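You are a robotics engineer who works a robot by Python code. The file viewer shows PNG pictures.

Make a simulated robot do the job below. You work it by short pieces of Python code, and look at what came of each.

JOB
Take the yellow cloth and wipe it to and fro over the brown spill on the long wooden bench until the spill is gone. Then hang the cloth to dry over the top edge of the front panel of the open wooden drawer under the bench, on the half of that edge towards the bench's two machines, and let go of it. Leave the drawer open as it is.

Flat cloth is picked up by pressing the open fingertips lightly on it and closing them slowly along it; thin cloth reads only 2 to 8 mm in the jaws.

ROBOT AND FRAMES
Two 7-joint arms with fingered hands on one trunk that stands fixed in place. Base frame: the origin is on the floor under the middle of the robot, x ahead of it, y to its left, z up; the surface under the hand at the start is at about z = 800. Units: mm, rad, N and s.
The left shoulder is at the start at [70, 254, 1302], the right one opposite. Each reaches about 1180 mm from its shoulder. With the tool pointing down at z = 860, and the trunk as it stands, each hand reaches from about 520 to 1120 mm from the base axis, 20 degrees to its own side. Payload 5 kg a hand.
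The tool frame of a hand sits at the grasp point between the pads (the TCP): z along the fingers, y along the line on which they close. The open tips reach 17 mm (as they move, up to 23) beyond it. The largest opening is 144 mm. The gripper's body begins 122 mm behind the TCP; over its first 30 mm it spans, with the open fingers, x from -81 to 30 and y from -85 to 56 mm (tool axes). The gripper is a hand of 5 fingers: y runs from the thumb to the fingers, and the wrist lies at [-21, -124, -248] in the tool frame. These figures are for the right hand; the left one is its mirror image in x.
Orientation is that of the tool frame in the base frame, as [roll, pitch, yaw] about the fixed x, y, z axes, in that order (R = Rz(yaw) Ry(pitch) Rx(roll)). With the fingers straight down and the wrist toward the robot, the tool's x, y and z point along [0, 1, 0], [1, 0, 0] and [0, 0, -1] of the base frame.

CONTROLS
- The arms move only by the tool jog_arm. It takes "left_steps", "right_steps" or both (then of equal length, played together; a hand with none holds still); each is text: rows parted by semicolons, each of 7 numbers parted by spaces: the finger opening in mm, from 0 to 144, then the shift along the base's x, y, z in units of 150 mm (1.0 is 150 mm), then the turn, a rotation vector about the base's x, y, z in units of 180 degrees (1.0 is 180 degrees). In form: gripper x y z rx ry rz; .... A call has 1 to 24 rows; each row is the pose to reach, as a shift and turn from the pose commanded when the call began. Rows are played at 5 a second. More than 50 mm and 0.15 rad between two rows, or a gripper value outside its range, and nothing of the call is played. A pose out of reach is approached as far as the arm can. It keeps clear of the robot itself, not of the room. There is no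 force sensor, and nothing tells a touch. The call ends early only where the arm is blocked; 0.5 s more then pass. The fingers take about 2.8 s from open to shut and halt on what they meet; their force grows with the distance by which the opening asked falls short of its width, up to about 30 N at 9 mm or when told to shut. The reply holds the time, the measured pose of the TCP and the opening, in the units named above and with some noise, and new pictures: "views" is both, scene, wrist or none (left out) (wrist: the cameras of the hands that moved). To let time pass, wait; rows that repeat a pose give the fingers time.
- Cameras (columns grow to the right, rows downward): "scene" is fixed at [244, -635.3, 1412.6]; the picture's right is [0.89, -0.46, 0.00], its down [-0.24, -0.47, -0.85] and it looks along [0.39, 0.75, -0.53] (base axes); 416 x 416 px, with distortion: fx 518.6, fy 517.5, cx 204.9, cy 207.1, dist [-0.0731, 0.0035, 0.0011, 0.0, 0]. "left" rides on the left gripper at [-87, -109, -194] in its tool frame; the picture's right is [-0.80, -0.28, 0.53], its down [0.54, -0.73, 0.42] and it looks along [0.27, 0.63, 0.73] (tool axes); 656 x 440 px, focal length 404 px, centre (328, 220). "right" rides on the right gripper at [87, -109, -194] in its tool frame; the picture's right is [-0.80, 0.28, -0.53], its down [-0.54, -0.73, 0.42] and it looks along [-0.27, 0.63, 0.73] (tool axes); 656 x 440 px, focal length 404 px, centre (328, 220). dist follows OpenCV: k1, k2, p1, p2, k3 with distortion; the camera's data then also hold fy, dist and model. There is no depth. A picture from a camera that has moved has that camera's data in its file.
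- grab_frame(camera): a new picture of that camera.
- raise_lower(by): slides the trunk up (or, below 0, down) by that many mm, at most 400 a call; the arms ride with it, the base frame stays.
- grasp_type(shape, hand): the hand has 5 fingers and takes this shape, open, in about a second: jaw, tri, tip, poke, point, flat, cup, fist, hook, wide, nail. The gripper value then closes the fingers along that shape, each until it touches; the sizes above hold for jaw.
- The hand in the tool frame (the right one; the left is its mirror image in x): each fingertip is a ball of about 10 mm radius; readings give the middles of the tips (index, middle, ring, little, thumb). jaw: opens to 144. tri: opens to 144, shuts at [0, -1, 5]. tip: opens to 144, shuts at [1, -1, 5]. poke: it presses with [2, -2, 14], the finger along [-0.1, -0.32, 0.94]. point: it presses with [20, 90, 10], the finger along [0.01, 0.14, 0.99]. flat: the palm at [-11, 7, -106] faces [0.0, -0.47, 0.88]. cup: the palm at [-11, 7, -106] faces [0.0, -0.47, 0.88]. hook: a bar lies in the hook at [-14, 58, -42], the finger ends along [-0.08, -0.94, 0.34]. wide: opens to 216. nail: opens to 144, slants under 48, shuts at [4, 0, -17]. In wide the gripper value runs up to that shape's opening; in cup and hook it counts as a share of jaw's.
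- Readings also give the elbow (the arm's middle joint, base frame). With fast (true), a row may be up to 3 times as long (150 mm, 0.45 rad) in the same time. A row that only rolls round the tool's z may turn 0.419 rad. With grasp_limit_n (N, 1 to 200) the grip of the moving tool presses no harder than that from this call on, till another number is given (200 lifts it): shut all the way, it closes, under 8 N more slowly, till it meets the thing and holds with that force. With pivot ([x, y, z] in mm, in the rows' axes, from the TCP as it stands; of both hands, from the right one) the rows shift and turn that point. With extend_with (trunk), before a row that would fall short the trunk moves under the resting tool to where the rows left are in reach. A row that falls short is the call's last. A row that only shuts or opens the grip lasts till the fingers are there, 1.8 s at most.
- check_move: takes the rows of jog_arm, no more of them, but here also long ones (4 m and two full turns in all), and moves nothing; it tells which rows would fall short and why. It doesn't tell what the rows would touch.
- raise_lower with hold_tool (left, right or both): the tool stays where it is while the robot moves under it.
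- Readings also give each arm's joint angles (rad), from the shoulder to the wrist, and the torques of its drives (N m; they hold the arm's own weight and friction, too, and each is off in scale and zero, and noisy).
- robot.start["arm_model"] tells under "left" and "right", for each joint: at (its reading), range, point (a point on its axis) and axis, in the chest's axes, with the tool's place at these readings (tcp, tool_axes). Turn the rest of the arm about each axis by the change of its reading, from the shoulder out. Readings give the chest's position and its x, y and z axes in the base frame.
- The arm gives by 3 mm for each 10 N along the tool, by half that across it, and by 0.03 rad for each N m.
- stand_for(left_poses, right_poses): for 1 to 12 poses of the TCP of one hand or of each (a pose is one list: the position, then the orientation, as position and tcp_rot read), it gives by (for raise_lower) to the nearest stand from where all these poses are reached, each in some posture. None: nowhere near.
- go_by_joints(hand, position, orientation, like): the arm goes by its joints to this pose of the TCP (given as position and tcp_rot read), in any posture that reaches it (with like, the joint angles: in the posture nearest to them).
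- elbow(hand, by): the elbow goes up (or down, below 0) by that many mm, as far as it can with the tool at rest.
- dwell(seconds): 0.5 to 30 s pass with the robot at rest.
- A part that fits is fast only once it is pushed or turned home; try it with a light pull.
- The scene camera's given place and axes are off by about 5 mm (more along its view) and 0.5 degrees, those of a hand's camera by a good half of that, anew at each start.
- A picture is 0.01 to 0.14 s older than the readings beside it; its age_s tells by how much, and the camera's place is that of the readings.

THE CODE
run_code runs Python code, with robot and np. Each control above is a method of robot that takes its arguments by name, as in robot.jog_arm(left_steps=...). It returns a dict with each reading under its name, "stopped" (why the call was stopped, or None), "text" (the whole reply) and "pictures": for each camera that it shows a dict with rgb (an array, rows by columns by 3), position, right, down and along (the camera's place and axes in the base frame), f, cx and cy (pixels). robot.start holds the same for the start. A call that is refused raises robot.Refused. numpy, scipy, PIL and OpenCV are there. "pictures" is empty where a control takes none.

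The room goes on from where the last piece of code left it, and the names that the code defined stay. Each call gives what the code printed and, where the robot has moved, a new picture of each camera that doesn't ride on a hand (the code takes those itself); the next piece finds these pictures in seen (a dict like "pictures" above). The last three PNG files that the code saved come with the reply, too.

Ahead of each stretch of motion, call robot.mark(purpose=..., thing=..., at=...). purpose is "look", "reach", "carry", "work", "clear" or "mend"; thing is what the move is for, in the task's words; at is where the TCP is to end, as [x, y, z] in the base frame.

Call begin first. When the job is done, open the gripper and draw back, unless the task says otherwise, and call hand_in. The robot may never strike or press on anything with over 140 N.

Request:
begin()

```text
The code runs in /workdir/runs/start0.
time: 0.0
left_position: [775.3, 327.0, 935.0]
left_tcp_rot: [-3.141, 0.0, 1.571]
left_grip_width: 143.8
left_shape: jaw
left_fingertips: [[-9.2, 81.0, 5.2], [16.3, 82.6, 6.4], [39.2, 82.4, -0.6], [62.1, 80.1, -26.5], [0.1, -82.9, 3.3]]
left_joint angles: [0.496, 0.48, -0.195, 1.864, 0.431, -1.597, 0.302]
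left_joint torques: [37.35, 16.38, 12.37, 14.49, -0.82, 1.87, 0.13]
left_elbow: [300.9, 463.4, 949.2]
right_position: [805.1, -314.5, 934.1]
right_tcp_rot: [3.141, 0.0, 1.57]
right_grip_width: 143.7
right_shape: jaw
right_fingertips: [[9.3, 81.1, 5.4], [-16.4, 82.0, 5.7], [-38.6, 83.0, -0.4], [-61.0, 80.3, -26.8], [-0.5, -83.0, 2.6]]
right_joint angles: [0.698, 0.728, -0.581, 1.785, 0.63, -1.412, 0.581]
right_joint torques: [50.29, 9.55, 19.77, 5.47, -1.05, 1.92, -0.09]
right_elbow: [324.7, -549.5, 1043.4]
trunk travel left (down, up): [-400.0, 540.0]
chest position: [6.9, -0.2, 1302.7]
chest axes: [[1.0, 0.0, -0.0056], [0.0, 1.0, 0.0002], [0.0056, -0.0002, 1.0]]
at 0 s; pictures: scene
```

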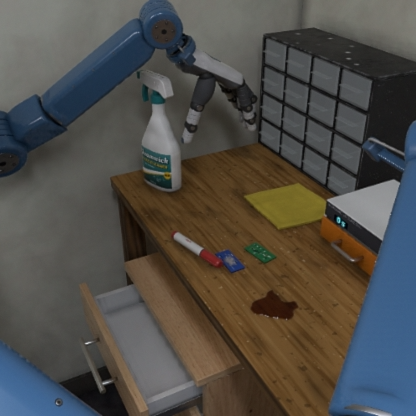

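```python
from PIL import Image
print(robot.start.keys())
print(robot.start['arm_model'])
P={}
for c in ['scene','left','right']:
    r=robot.grab_frame(camera=c)
    p=r['pictures'][c]; P[c]=p
    print(c,{k:v for k,v in p.items() if k!='rgb'})
    im=Image.fromarray(p['rgb'])
    s=3 if c=='scene' else 2
    im.resize((im.width*s,im.height*s),Image.LANCZOS).save(f'{c}0.png')
print(r['text'])
```

```text
dict_keys(['stopped', 'text', 'time', 'left_position', 'left_tcp_rot', 'left_grip_width', 'left_shape', 'left_fingertips', 'left_joint angles', 'left_joint torques', 'left_elbow', 'right_position', 'right_tcp_rot', 'right_grip_width', 'right_shape', 'right_fingertips', 'right_joint angles', 'right_joint torques', 'right_elbow', 'trunk travel left (down, up)', 'chest position', 'chest axes', 'pictures', 'arm_model'])
{'left': {'at': [0.49637, 0.47944, -0.19495, 1.86436, 0.43075, -1.5961, 0.30281], 'range': [[-1.15192, 2.96706], [-0.40143, 2.56563], [-2.56563, 2.56563], [0.03491, 2.51327], [-2.86234, 2.86234], [-2.00713, 2.00713], [-3.00197, 3.00197]], 'point': [[62.7, 172.0, 0.8], [62.7, 254.0, 0.7], [122.6, 318.8, -108.5], [294.3, 463.8, -349.4], [420.2, 436.4, -288.4], [637.8, 348.9, -111.5], [671.4, 348.9, -155.1]], 'axis': [[0.0, -1.0, 0.0002], [0.8766, 0.0001, 0.4812], [-0.427, -0.4612, 0.7778], [0.048, -0.8705, -0.4898], [-0.7408, 0.2979, -0.6021], [-0.2362, -0.9546, -0.1817], [-0.6099, 0.0, 0.7925]], 'slides': [False, False, False, False, False, False, False], 'tcp': [764.6, 327.6, -358.5], 'tool_axes': [[-0.0001, 1.0, -0.0001], [0.9999, 0.0001, 0.0101], [0.0101, -0.0001, -0.9999]]}, 'right': {'at': [0.69726, 0.72815, -0.58085, 1.78634, 0.62971, -1.41162, 0.58154], 'range': [[-1.15192, 2.96706], [-0.40143, 2.56563], [-2.56563, 2.56563], [0.03491, 2.51327], [-2.86234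, 2.86234], [-2.00713, 2.00713], [-3.00197, 3.00197]], 'point': [[62.7, -171.4, 0.8], [62.7, -253.4, 0.9], [130.4, -346.9, -79.1], [319.2, -550.5, -256.4], [446.1, -495.3, -221.8], [666.6, -336.0, -110.9], [700.1, -336.0, -154.5]], 'axis': [[0.0, -1.0, 0.0002], [-0.7629, -0.0001, -0.6465], [0.4825, -0.6656, -0.5693], [0.059, -0.6238, 0.7793], [0.7505, 0.5425, 0.3775], [0.4353, -0.8355, 0.3353], [0.61, -0.0002, -0.7924]], 'slides': [False, False, False, False, False, False, False], 'tcp': [793.4, -314.7, -357.9], 'tool_axes': [[-0.0001, 1.0, -0.0004], [0.9999, 0.0001, 0.0103], [0.0103, -0.0004, -0.9999]]}}
scene {'position': array([ 244. , -635.3, 1412.6]), 'right': array([ 0.8886, -0.4586,  0.    ]), 'down': array([-0.2425, -0.4698, -0.8488]), 'along': array([ 0.3893,  0.7543, -0.5287]), 'f': 518.6, 'cx': 204.9, 'cy': 207.1, 'fy': 517.5, 'dist': array([-0.0731,  0.0035,  0.0011,  0.    ,  0.    ]), 'model': 'radial', 'age_s': 0.043}
left {'position': array([ 663.8,  241. , 1127.3]), 'right': array([-0.2857, -0.7954, -0.5345]), 'down': array([-0.7266,  0.5434, -0.4204]), 'along': array([ 0.6249,  0.2683, -0.7332]), 'f': 404.2, 'cx': 328.0, 'cy': 220.0, 'age_s': 0.044}
right {'position': array([ 696.4, -227.3, 1129.4]), 'right': array([ 0.284 , -0.7968,  0.5334]), 'down': array([-0.7265, -0.5418, -0.4225]), 'along': array([ 0.6257, -0.2675, -0.7328]), 'f': 404.2, 'cx': 328.0, 'cy': 220.0, 'age_s': 0.046}
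taken
at 0 s; pictures: scene0.png, left0.png, right0.png
```

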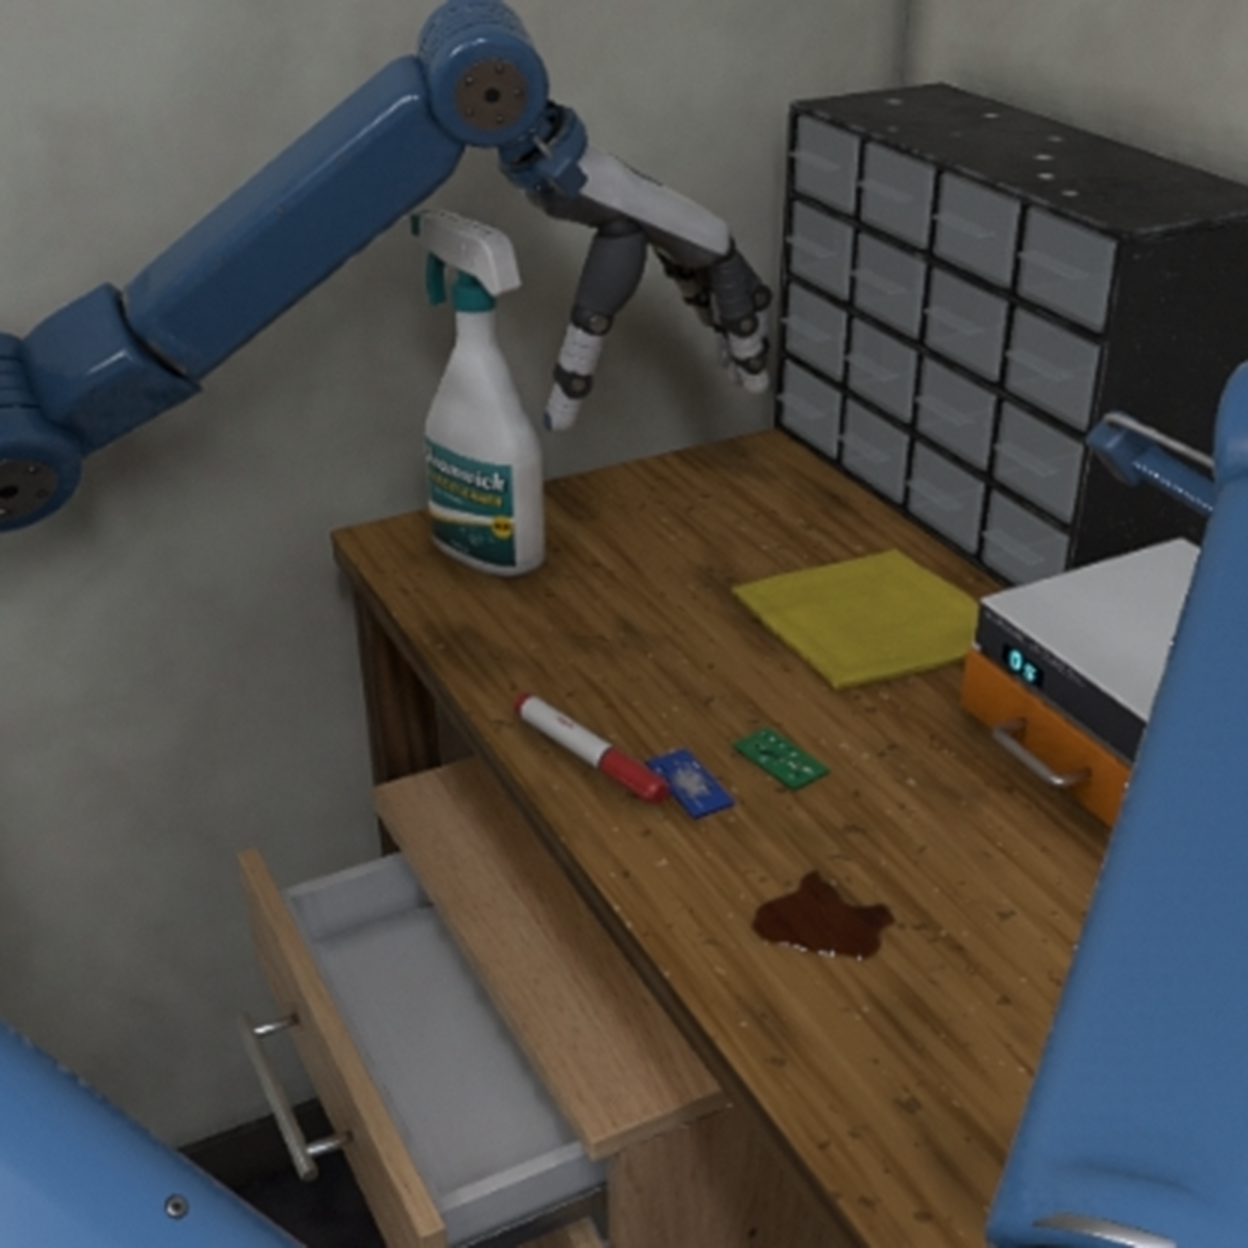

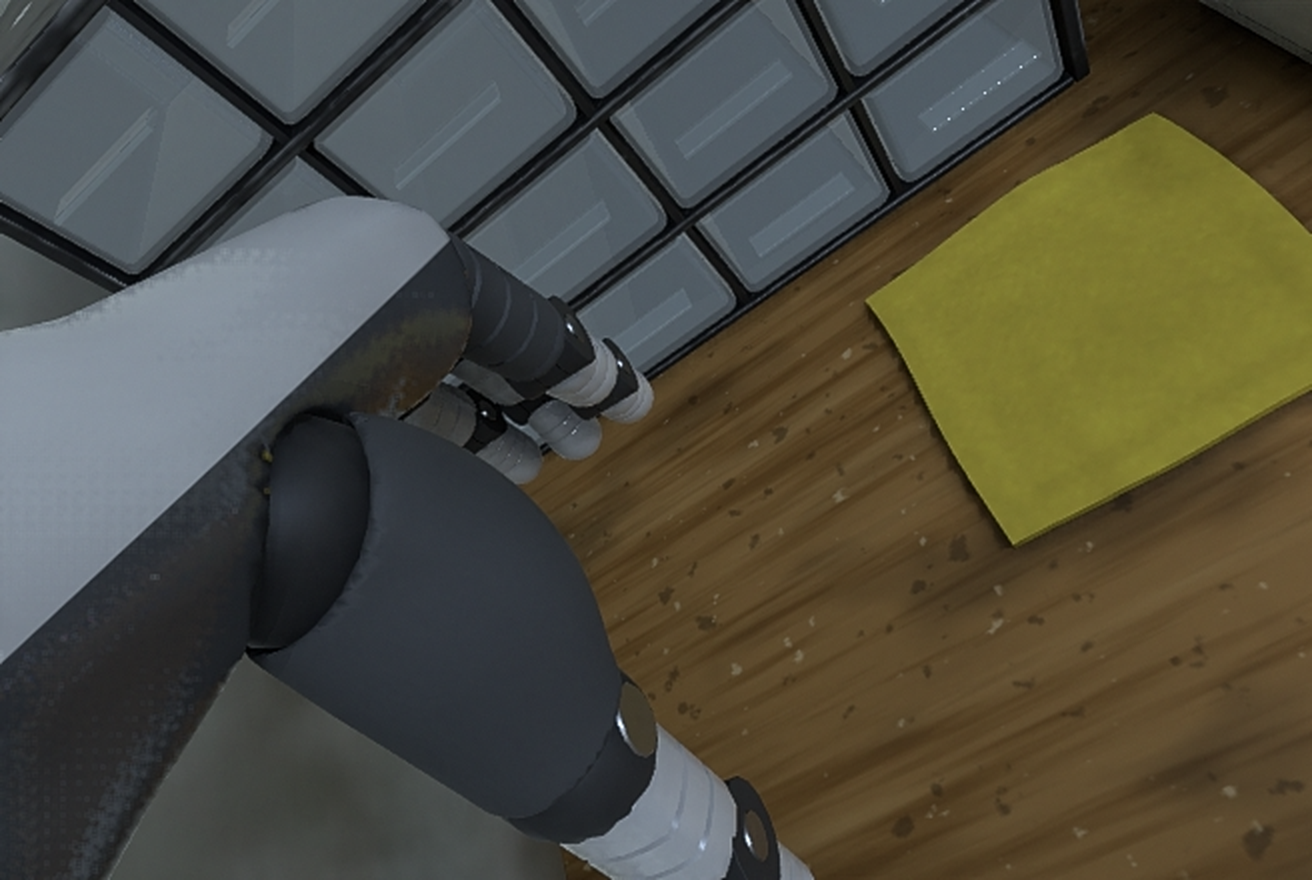

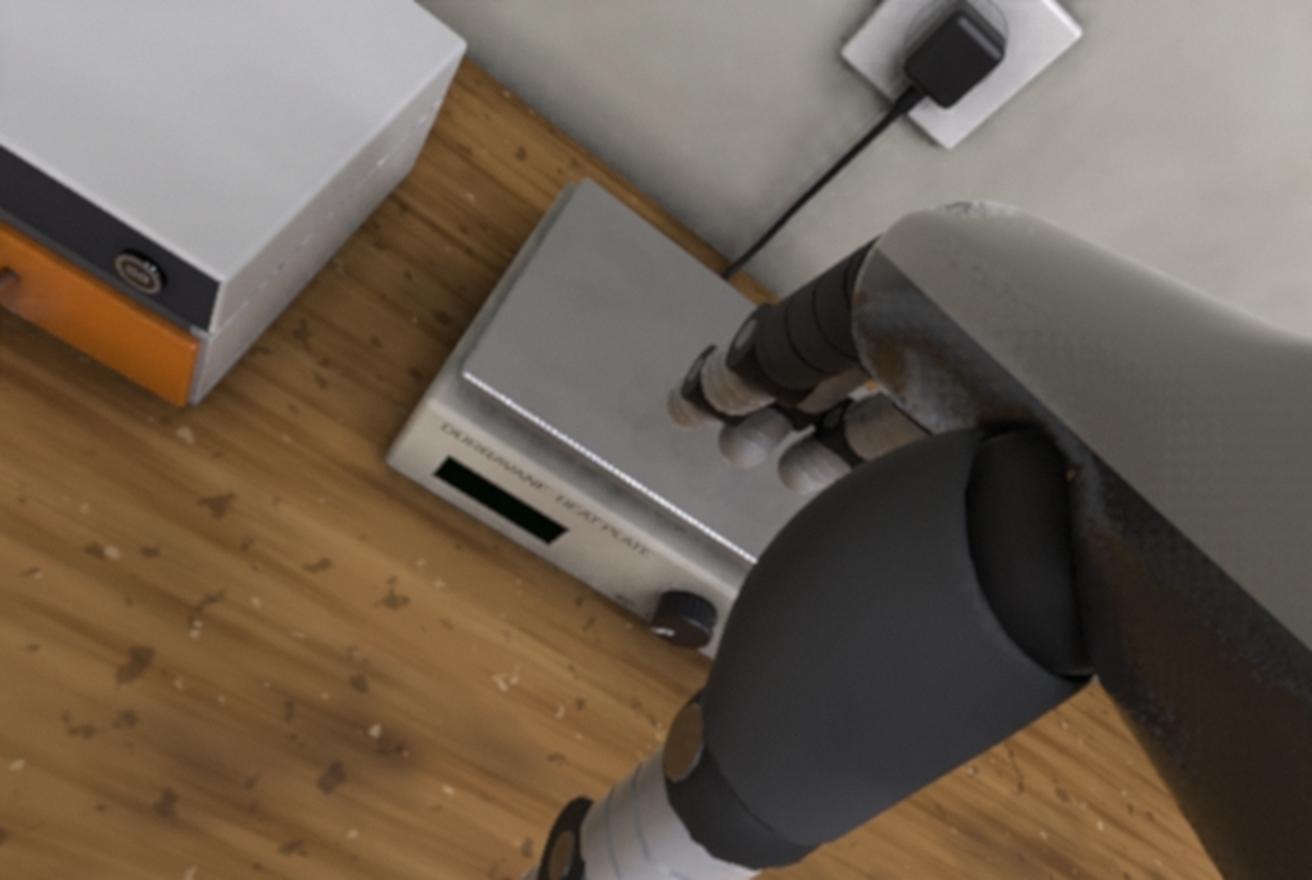

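```python
import cv2
from scipy.spatial.transform import Rotation as Rot
np.set_printoptions(precision=1,suppress=True)
def ray(p,u,v):
    K=np.array([[p['f'],0,p['cx']],[0,p.get('fy',p['f']),p['cy']],[0,0,1]])
    d=np.array(p.get('dist',np.zeros(5)),float)
    x,y=cv2.undistortPoints(np.array([[[u,v]]],float),K,d)[0,0]
    r=x*np.array(p['right'])+y*np.array(p['down'])+np.array(p['along'])
    return np.array(p['position'],float),r/np.linalg.norm(r)
def onz(p,u,v,z):
    o,r=ray(p,u,v); return o+r*(z-o[2])/r[2]
def proj(p,X):
    X=np.atleast_2d(np.array(X,float))-p['position']
    Xc=np.stack([X@p['right'],X@p['down'],X@p['along']],1)
    K=np.array([[p['f'],0,p['cx']],[0,p.get('fy',p['f']),p['cy']],[0,0,1]])
    d=np.array(p.get('dist',np.zeros(5)),float)
    return cv2.projectPoints(Xc,np.zeros(3),np.zeros(3),K,d)[0][:,0]
def tri(*obs):
    A=np.zeros((3,3));b=np.zeros(3);L=[]
    for p,u,v in obs:
        o,r=ray(p,u,v);M=np.eye(3)-np.outer(r,r);A+=M;b+=M@o;L.append((o,M))
    X=np.linalg.solve(A,b)
    return X,[round(float(np.linalg.norm(M@(X-o))),1) for o,M in L]
def up(u,v,s): return (u+.5)/s-.5,(v+.5)/s-.5
S=P['scene'];L=P['left'];R=P['right']
print('cloth c1',tri((S,*up(733,590,3)),(L,*up(1014,545,2))))
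print('cloth c2',tri((S,*up(895,550,3)),(L,*up(866,301,2))))
print('cab corner',tri((S,*up(778,428,3)),(S,*up(778,428,3)) if 0 else (L,*up(540,455,2))))
for n,(u,v) in dict(c1=(733,590),c2=(895,550),c3=(838,688),spill=(822,918),sp1=(753,922),sp2=(815,872),sp3=(893,915),sp4=(868,958),sp5=(775,942),benchcorner=(333,533),benchedge=(880,1245),be2=(640,935),pen1=(520,703),pen2=(660,793),blue=(690,783),blue2=(733,803),blue3=(697,818),green=(780,757),green2=(828,771),green3=(795,789),bottle=(510,573),mach1=(963,705),mach2=(1112,828),cab=(778,428),cab2=(1010,585)).items():
    print(n,onz(S,*up(u,v,3),800))
for n,(u,v) in dict(c1=(1014,545),c2=(866,301),c4=(1155,113),cab=(1085,78),cab2=(650,380)).items():
    print('L',n,onz(L,*up(u,v,2),800))
for n,(u,v) in dict(m1=(192,405),m2=(412,170),h1=(388,465),h2=(710,660)).items():
    print('R',n,onz(R,*up(u,v,2),800))
def crop(p,box,s,name,grid=10):
    im=Image.fromarray(p['rgb']).crop(box); im=im.resize((im.width*s,im.height*s),Image.BICUBIC); im.save(name)
crop(S,(60,240,260,416),6,'a.png')
crop(S,(220,160,380,330),7,'b.png')
```

```text
cloth c1 (array([793.8, 236.4, 801.8]), [1.4, 1.4])
cloth c2 (array([940.1, 227.9, 803.2]), [1.6, 1.6])
cab corner (array([948.1, 413.2, 835.4]), [2.1, 2.1])
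c1 [797.1 239.2 800. ]
c2 [946.2 233.7 800. ]
c3 [793.2  90.3 800. ]
spill [ 652.9 -100.2  800. ]
sp1 [616.2 -84.8 800. ]
sp2 [671.4 -65.  800. ]
sp3 [ 690.5 -117.   800. ]
sp4 [ 657.6 -139.2  800. ]
sp5 [ 618.6 -104.4  800. ]
benchcorner [552.3 469.3 800. ]
benchedge [ 555.2 -295.5  800. ]
be2 [554.  -64.5 800. ]
pen1 [588.4 175.4 800. ]
pen2 [626.   43.7 800. ]
blue [648.  44. 800.]
blue2 [661.9  13.8 800. ]
blue3 [634.4  11.3 800. ]
green [714.  41. 800.]
green2 [733.5  13.9 800. ]
green3 [704.3   7.8 800. ]
bottle [655. 342. 800.]
mach1 [858.1  33.2 800. ]
mach2 [ 857.4 -116.2  800. ]
cab [987.8 475.1 800. ]
cab2 [993.2 147.  800. ]
L c1 [793.1 236.8 800. ]
L c2 [940.8 228.1 800. ]
L c4 [936.3  78.8 800. ]
L cab [979.7  84.1 800. ]
L cab2 [983.7 350.8 800. ]
R m1 [ 856.  -158.2  800. ]
R m2 [1039.  -159.6  800. ]
R h1 [ 878.2 -234.2  800. ]
R h2 [ 877.8 -416.8  800. ]
at 0 s; pictures: a.png, b.png
```

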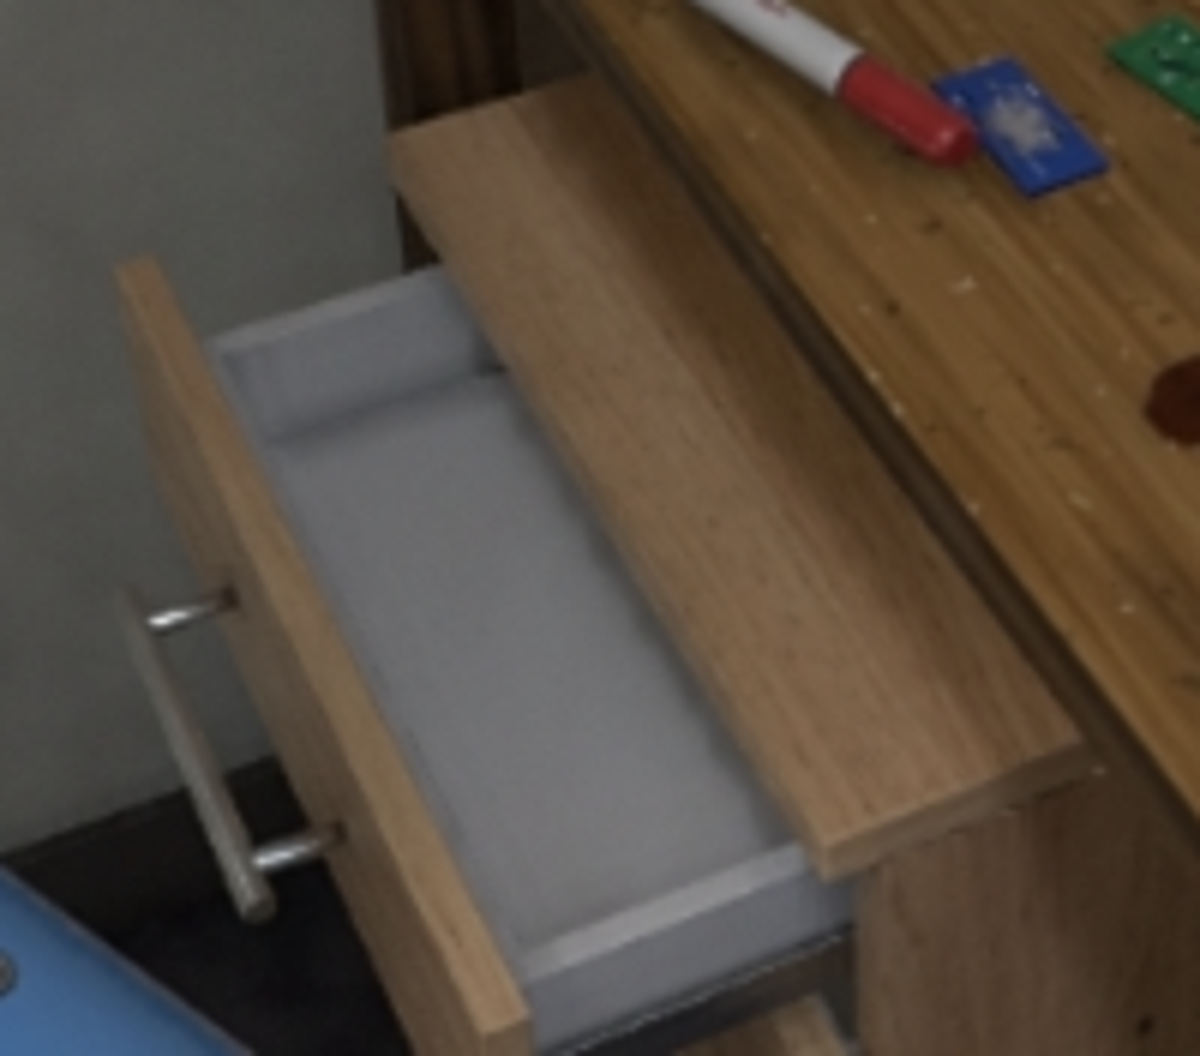

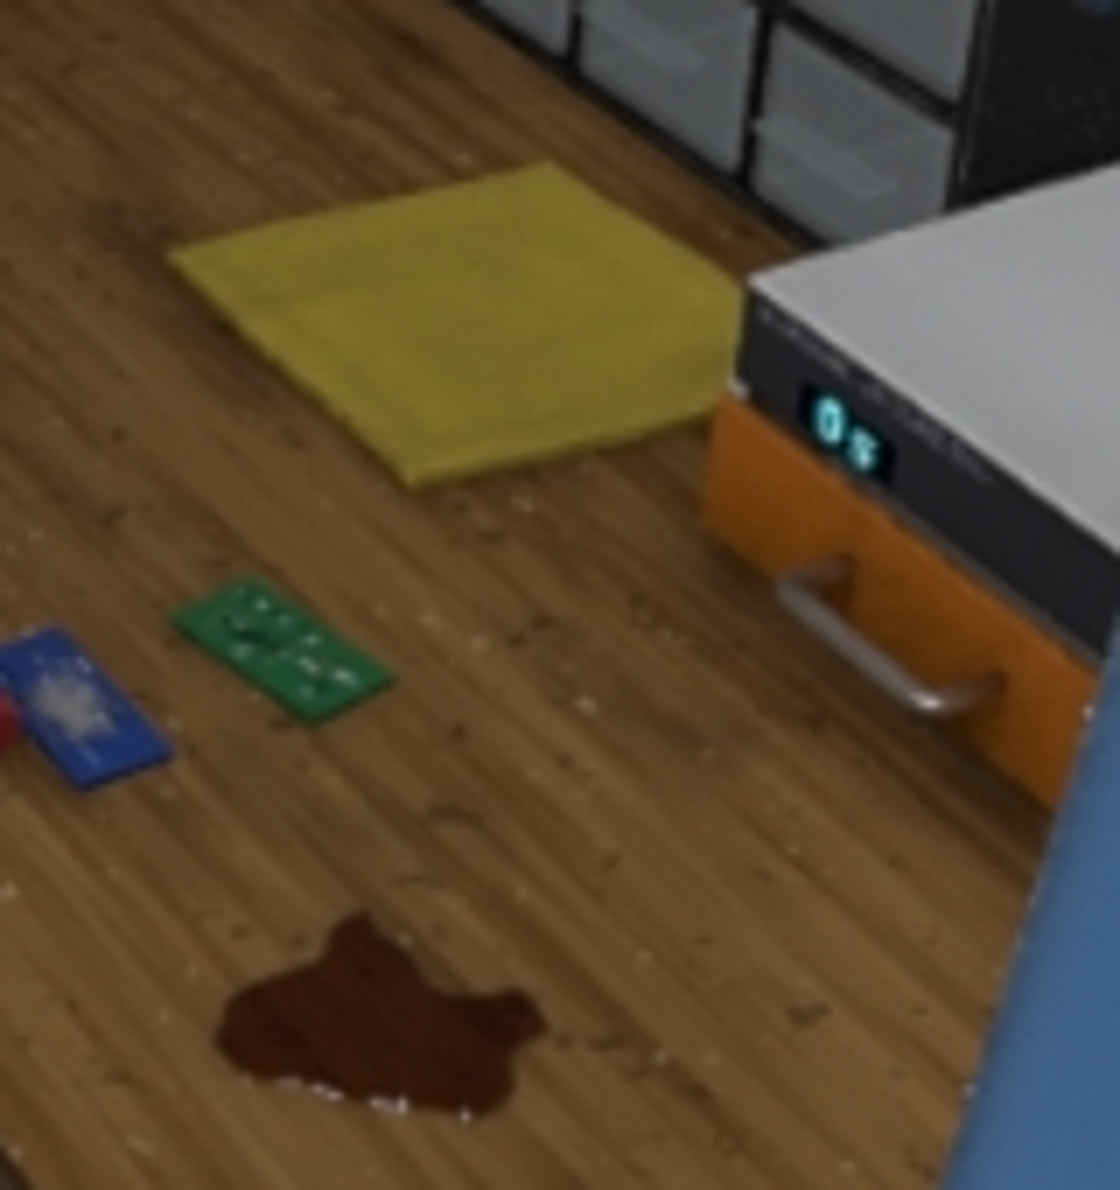

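```python
def cs(u,v): 
    a,b=up(u,v,6); return 60+a,240+b
pts=dict(pf_out=(115,270),pf_in=(155,258),pn_out=(482,1030),pn_in=(526,1015),top_n=(825,845),top_nb=(825,880),top_f=(385,137),hand_n=(257,905),hand_f=(128,590),side_n=(520,955),side_n2=(805,840))
for z in (620,660,700,740):
    print(z)
    for n,(u,v) in pts.items(): print('  ',n,onz(S,*cs(u,v),z))
crop(L,(420,40,656,290),5,'a.png')
```

```text
620
   pf_out [407.5 325.6 620. ]
   pf_in [423.6 325.5 620. ]
   pn_out [408.4 -64.2 620. ]
   pn_in [422.  -65.2 620. ]
   top_n [529.9 -49.1 620. ]
   top_nb [523.8 -61.3 620. ]
   top_f [530.5 357.2 620. ]
   hand_n [362.8   9.8 620. ]
   hand_f [364.5 157.5 620. ]
   side_n [428.6 -44.3 620. ]
   side_n2 [525.2 -44.5 620. ]
660
   pf_out [399.3 277.1 660. ]
   pf_in [414.5 277.  660. ]
   pn_out [400.1 -93.  660. ]
   pn_in [413. -94. 660.]
   top_n [515.5 -78.7 660. ]
   top_nb [509.7 -90.2 660. ]
   top_f [516.  307.1 660. ]
   hand_n [356.8 -22.8 660. ]
   hand_f [358.4 117.5 660. ]
   side_n [419.3 -74.1 660. ]
   side_n2 [511.  -74.3 660. ]
700
   pf_out [391.  228.6 700. ]
   pf_in [405.5 228.5 700. ]
   pn_out [ 391.8 -121.8  700. ]
   pn_in [ 404.1 -122.7  700. ]
   top_n [ 501.1 -108.3  700. ]
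   top_nb [ 495.6 -119.2  700. ]
   top_f [501.6 257.1 700. ]
   hand_n [350.8 -55.3 700. ]
   hand_f [352.4  77.5 700. ]
   side_n [ 410.  -103.9  700. ]
   side_n2 [ 496.8 -104.1  700. ]
740
   pf_out [382.8 180.1 740. ]
   pf_in [396.4 180.  740. ]
   pn_out [ 383.5 -150.7  740. ]
   pn_in [ 395.1 -151.5  740. ]
   top_n [ 486.6 -137.9  740. ]
   top_nb [ 481.5 -148.2  740. ]
   top_f [487.1 207.  740. ]
   hand_n [344.8 -87.9 740. ]
   hand_f [346.3  37.5 740. ]
   side_n [ 400.6 -133.7  740. ]
   side_n2 [ 482.6 -133.9  740. ]
at 0 s; pictures: a.png
```

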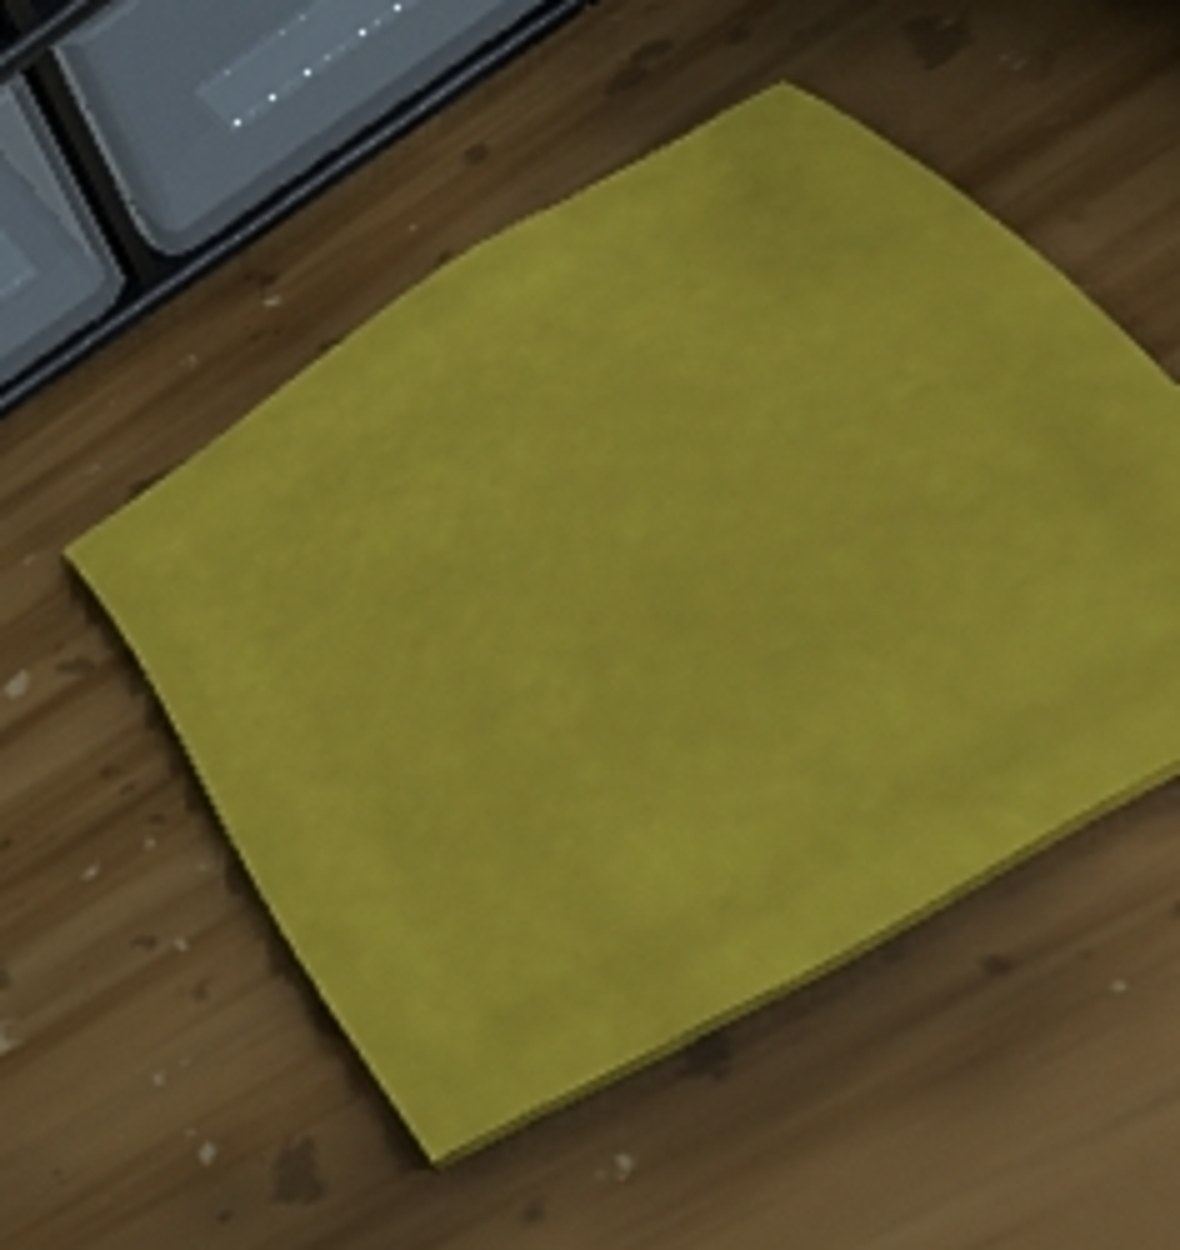

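```python
def onx(p,u,v,x):
    o,r=ray(p,u,v); return o+r*(x-o[0])/r[0]
def ony(p,u,v,y):
    o,r=ray(p,u,v); return o+r*(y-o[1])/r[1]
print('bottle base',onz(S,*up(432,545,3),800),onz(S,*up(545,560,3),800),onz(S,*up(480,570,3),800))
print('bottle top',ony(S,*up(470,220,3),385),ony(S,*up(415,215,3),400),ony(S,*up(520,280,3),360))
print('machine top',onx(S,*up(980,600,3),857))
p0=np.array(robot.start['left_position'])
def rows_abs(lst,p0):
    return '; '.join(f"{g} "+' '.join(f'{x:.5f}' for x in (np.array(p)-p0)/150)+' '+' '.join(f'{x:.5f}' for x in np.array(rv)/180) for g,p,rv in lst)
for zt in (680,640,600):
    r=robot.check_move(left_steps=rows_abs([(56,[845,157,900],[0,0,0]),(56,[845,157,820],[0,0,0]),(0,[845,157,930],[0,0,0]),(0,[650,-100,930],[0,0,0]),(0,[715,-120,820],[0,0,0]),(0,[590,-120,820],[0,0,0]),(0,[590,-100,920],[0,0,0]),(0,[460,20,900],[0,0,0]),(0,[450,20,zt+60],[0,0,0]),(0,[400,20,zt+20],[0,0,0]),(0,[370,20,zt+20],[0,0,0])],p0))
    print(zt,r['text'])
print(robot.stand_for(left_poses=[[400,20,660,np.pi,0,np.pi/2]])['text'])
```

```text
bottle base [617.2 412.6 800. ] [688.2 348.1 800. ] [635.9 357.2 800. ]
bottle top [ 653.   385.  1071.8] [ 617.   400.  1076.6] [ 679.7  360.  1030.2]
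machine top [857.   30.2 886.5]
680 every row is in reach
left fingertips at the last pose, as now bent (base frame): [[450.0, 11.0, 696.0], [451.0, 36.0, 695.0], [452.0, 59.0, 701.0], [449.0, 81.0, 727.0], [286.0, 20.0, 698.0]]
640 every row is in reach
left fingertips at the last pose, as now bent (base frame): [[450.0, 11.0, 656.0], [451.0, 36.0, 655.0], [452.0, 59.0, 661.0], [449.0, 81.0, 687.0], [286.0, 20.0, 658.0]]
600 every row is in reach
left fingertips at the last pose, as now bent (base frame): [[450.0, 11.0, 616.0], [451.0, 36.0, 615.0], [452.0, 59.0, 621.0], [449.0, 81.0, 647.0], [286.0, 20.0, 618.0]]
by: 0.0
at 0 s; pictures: scene
```

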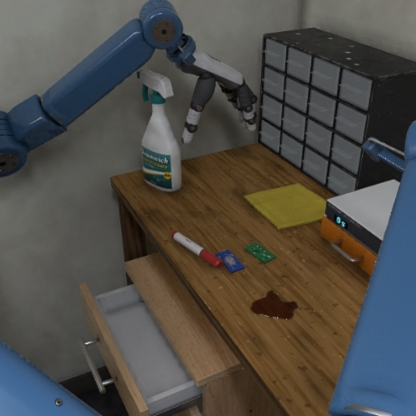

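```python
from scipy.interpolate import PchipInterpolator
R0=Rot.from_matrix(np.array([[0,1,0],[1,0,0],[0,0,-1.]]))
cmd=dict(p=np.array([775.3,327.0,935.0]),R=R0,g=144.)
LOG=[]
def play(rows,views='both',**kw):
    # rows: (g, p, Rotation) absolute
    txt='; '.join(f"{g:.1f} "+' '.join(f'{x:.5f}' for x in (np.array(p)-cmd['p'])/150)+' '+' '.join(f'{x:.6f}' for x in (Rr*cmd['R'].inv()).as_rotvec()/np.pi) for g,p,Rr in rows)
    r=robot.jog_arm(left_steps=txt,views=views,**kw)
    cmd.update(g=rows[-1][0],p=np.array(rows[-1][1],float),R=rows[-1][2])
    LOG.append(r)
    for k in ('stopped','time','left_position','left_grip_width','left_fingertips','left_elbow'): print(k,r[k])
    print('rot',list(r['left_tcp_rot']),'tq',list(r['left_joint torques']),'chest',r['chest position'])
    return r
def spline(wps,n,ease=True):
    # wps: (g,p,rotvec deg rel. to R0); starts at the commanded pose
    W=[np.r_[cmd['g'],cmd['p'],np.degrees((cmd['R']*R0.inv()).as_rotvec())]]+[np.r_[g,p,rv] for g,p,rv in wps]
    W=np.array(W,float)
    d=np.r_[0,np.cumsum(np.maximum(np.maximum(np.linalg.norm(np.diff(W[:,1:4],axis=0),axis=1),5*np.linalg.norm(np.diff(W[:,4:],axis=0),axis=1)),1e-3))]
    f=PchipInterpolator(d/d[-1],W)
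    t=np.arange(1,n+1)/n
    if ease: t=0.5*t+0.5*(3*t*t-2*t**3)
    return [(float(np.clip(w[0],0,144)),w[1:4],Rot.from_rotvec(np.radians(w[4:]))*R0) for w in f(t)]
def show(r,cams=('left',),tag=''):
    for c in cams:
        if c in r['pictures']:
            im=Image.fromarray(r['pictures'][c]['rgb']); s=3 if c=='scene' else 2
            im.resize((im.width*s,im.height*s),Image.LANCZOS).save(f'{c}{tag}.png')
robot.mark(purpose='reach',thing='yellow cloth',at=[845,157,822])
r1=play(spline([(100,[805,235,930],[0,0,0]),(70,[835,170,900],[0,0,0]),(56,[845,157,860],[0,0,0])],10))
show(r1,('left','scene'))
```

```text
stopped None
time 3.2
left_position [844.1, 158.0, 861.2]
left_grip_width 55.2
left_fingertips [[-7.8, 38.1, 6.2], [15.3, 37.8, 5.4], [39.4, 39.7, -0.6], [61.1, 42.2, -17.5], [0.3, -39.5, 4.1]]
left_elbow [355.2, 348.6, 941.5]
rot [-3.141, -0.002, 1.571] tq [41.87, 5.64, 10.95, 17.06, -1.02, 1.68, 0.11] chest [7.9, -0.8, 1303.0]
at 3 s; pictures: scene, left.png, scene.png
```

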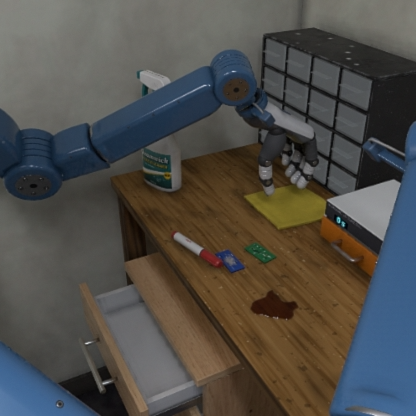

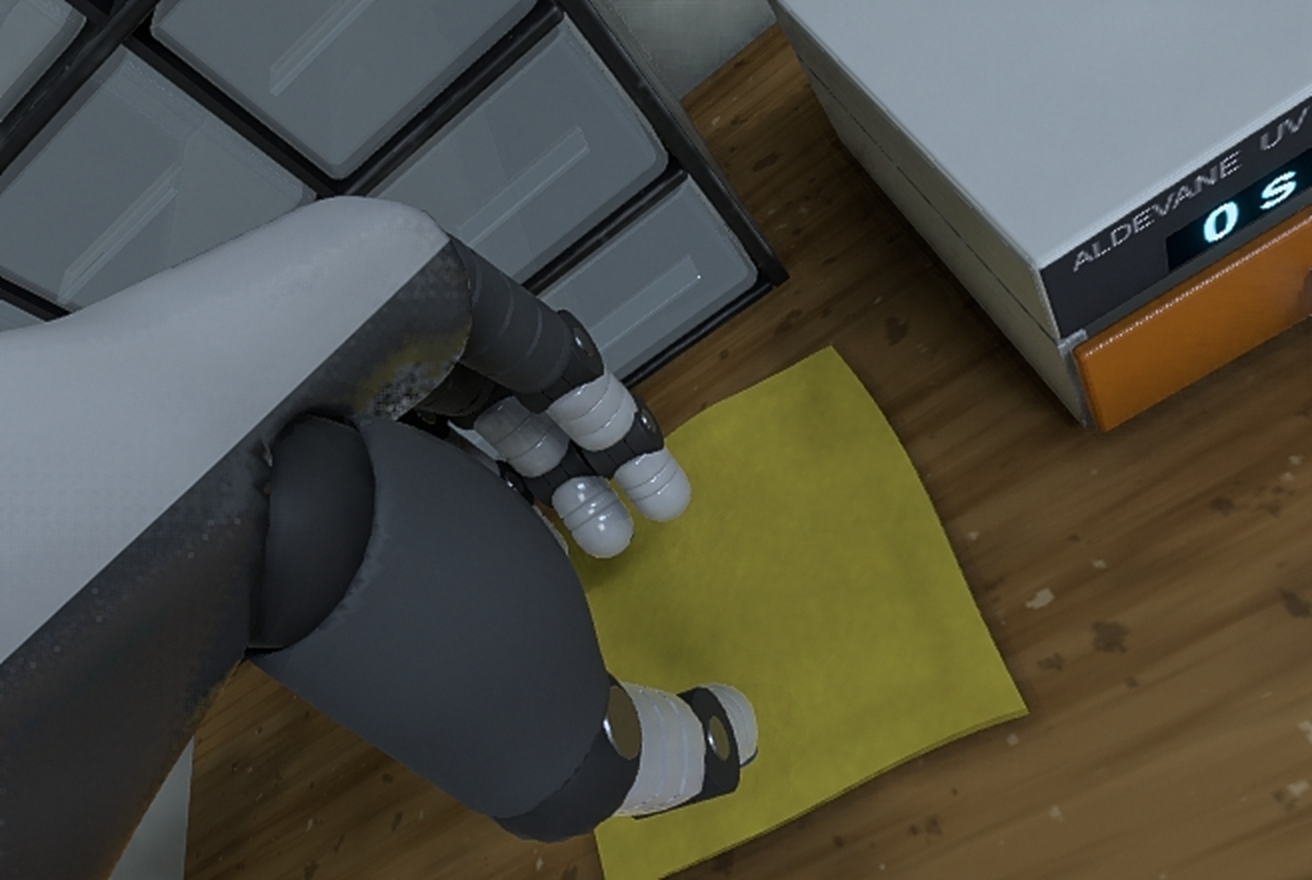

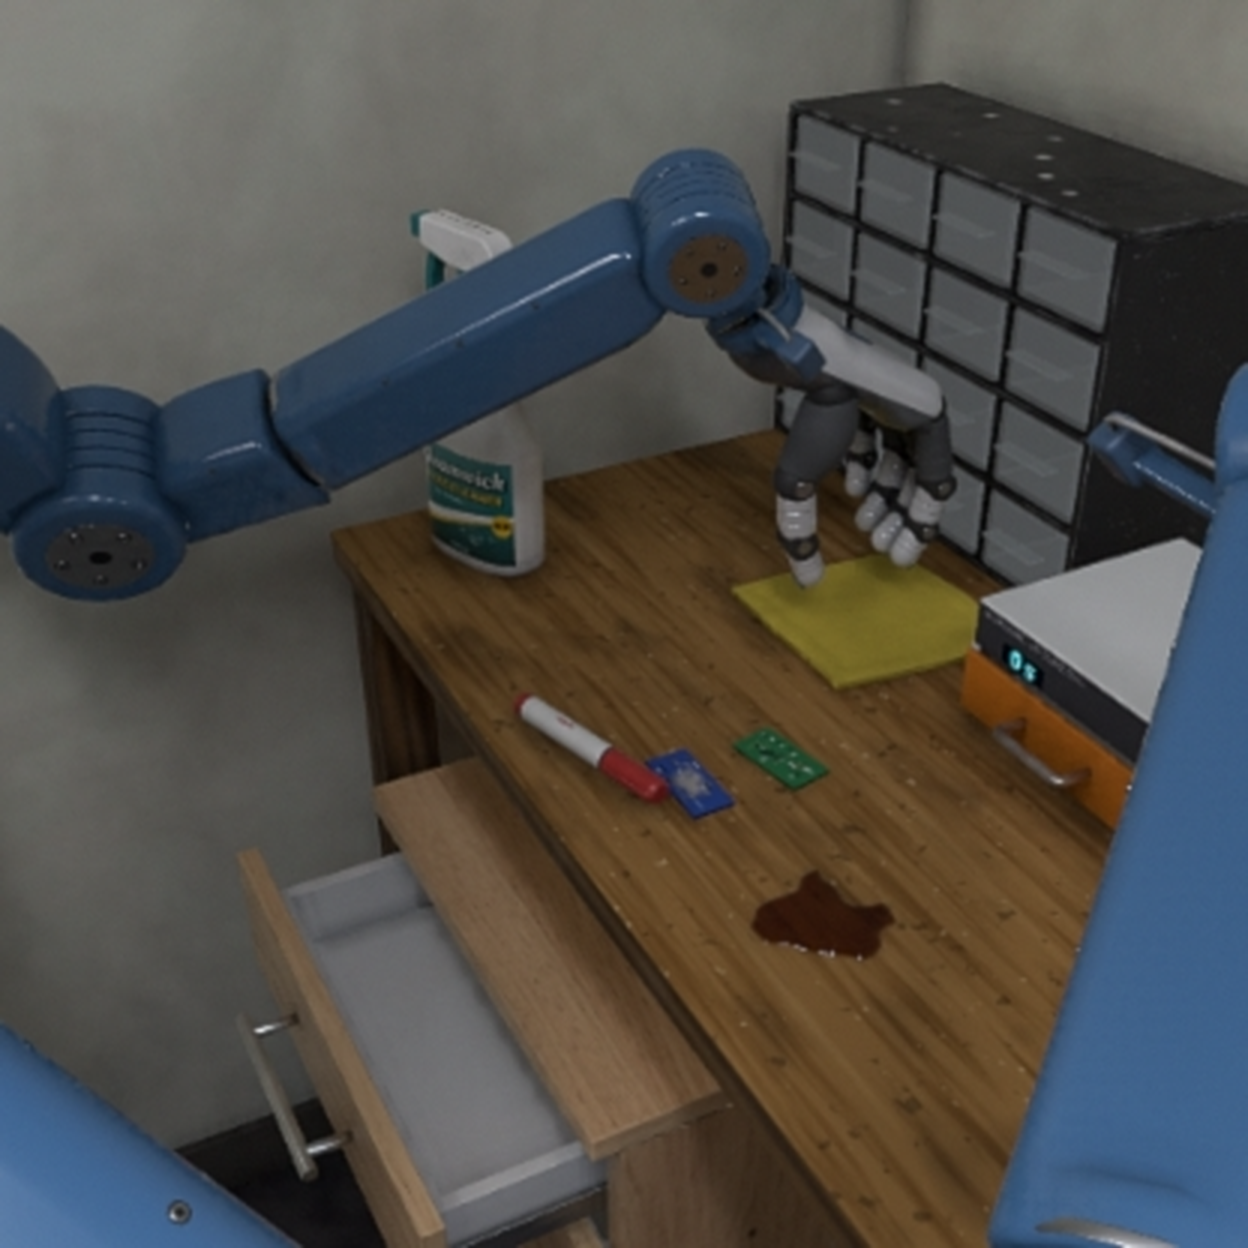

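```python
np.set_printoptions(precision=2,suppress=True)
L1=r1['pictures']['left']
print('c4',tri((L,*up(1155,113,2)),(L1,*up(832,346,2))))
print('spot',tri((L,*up(1214,96,2)),(L1,*up(896,328,2))))
print('cab',tri((L,*up(1089,75,2)),(L1,*up(788,279,2))))
print('c3',tri((S,*up(838,685,3)),(L1,*up(1027,711,2))))
print('mach',tri((S,*up(980,600,3)),(L1,*up(1040,268,2))))
for u,v in [(1027,711),(832,346),(665,876),(830,790),(940,530),(596,830)]: print(onz(L1,*up(u,v,2),803))
def ortho(p,z,x0,x1,y0,y1,res=0.5):
    xs=np.arange(x1,x0,-res); ys=np.arange(y1,y0,-res)
    X,Y=np.meshgrid(xs,ys,indexing='ij')
    uv=proj(p,np.stack([X.ravel(),Y.ravel(),np.full(X.size,z)],1)).reshape(*X.shape,2).astype(np.float32)
    return cv2.remap(p['rgb'],uv[...,0],uv[...,1],cv2.INTER_CUBIC)
for z in (794,797,800,803,806):
    a=ortho(L,z,935,985,35,85).astype(np.float32).mean(2); b=ortho(L1,z,935,985,35,85).astype(np.float32).mean(2)
    a2=ortho(L,z,720,790,150,240).astype(np.float32).mean(2); b2=ortho(L1,z,720,790,150,240).astype(np.float32).mean(2)
    print(z,cv2.phaseCorrelate(a,b,cv2.createHanningWindow(a.shape[::-1],cv2.CV_32F)))
Image.fromarray(np.hstack([ortho(L,800,700,1020,0,300),ortho(L1,800,700,1020,0,300)])).save('a.png')
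print([round(x,1) for x in r1['left_joint torques']])
```

```text
c4 (array([936.08,  79.72, 802.8 ]), [1.6, 1.6])
spot (array([931.59,  56.27, 795.25]), [1.9, 1.9])
cab (array([984.27,  80.28, 797.9 ]), [1.7, 1.7])
c3 (array([790.76,  88.53, 804.26]), [0.7, 0.7])
mach (array([854.21,  27.71, 888.3 ]), [0.5, 0.5])
[790.42  88.99 803.  ]
[937.99  79.8  803.  ]
[794.09 213.98 803.  ]
[794.97 151.08 803.  ]
[849.67  82.61 803.  ]
[817.25 235.59 803.  ]
794 ((-1.5298445699221617, -7.761063708403611), 0.7226589756011963)
797 ((0.6792976637713366, -7.542737036516812), 0.7627008079528809)
800 ((3.9597243830368427, -7.795058257499555), 0.7579835773468018)
803 ((7.012050432411819, -7.948619207762931), 0.6368069519042969)
806 ((9.458637942714695, -7.83538709006244), 0.5127868714809418)
[41.9, 5.6, 10.9, 17.1, -1.0, 1.7, 0.1]
at 3 s; pictures: a.png
```

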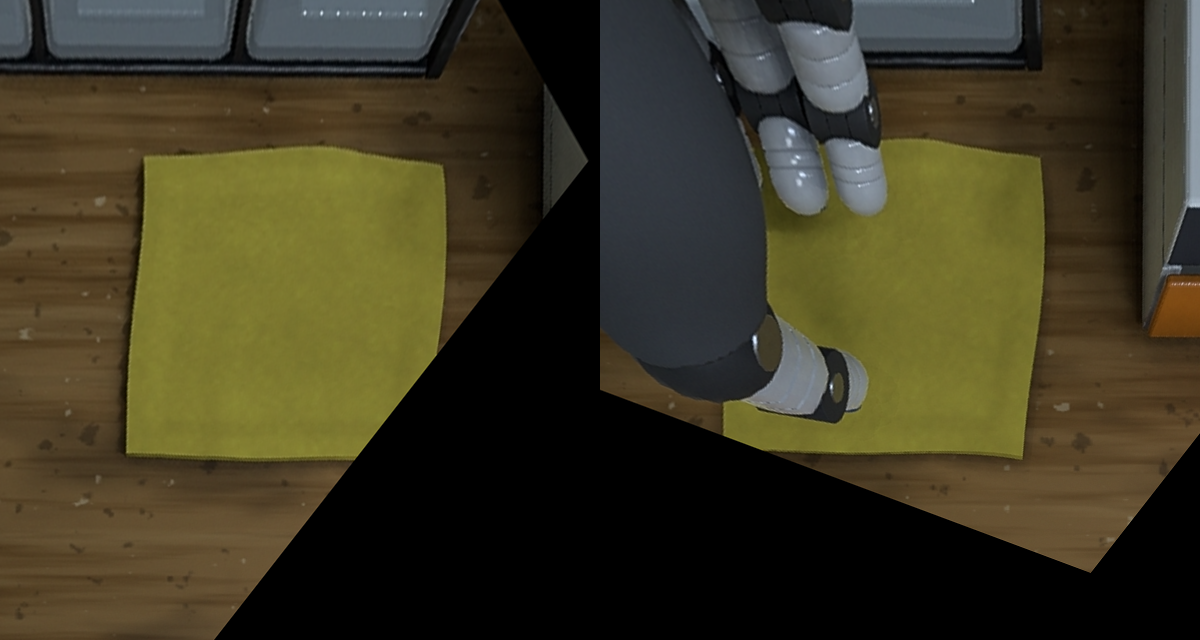

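```python
r2=play(spline([(56,[849,157,832],[0,-1.2,0]),(56,[849,157,814.5],[0,-1.2,0])],6))
show(r2,('left',))
crop(r2['pictures']['scene'],(220,120,380,260),7,'b.png')
```

```text
stopped None
time 4.7
left_position [846.3, 156.9, 820.1]
left_grip_width 55.9
left_fingertips [[-7.8, 38.1, 6.2], [15.3, 37.8, 5.4], [39.4, 39.7, -0.6], [61.1, 42.2, -17.5], [0.3, -39.5, 4.1]]
left_elbow [336.3, 347.2, 930.4]
rot [3.127, 0.0, 1.568] tq [35.83, 5.97, 8.67, 13.37, -0.9, 1.08, -0.06] chest [5.9, -1.3, 1303.0]
at 5 s; pictures: scene, left.png, b.png
```

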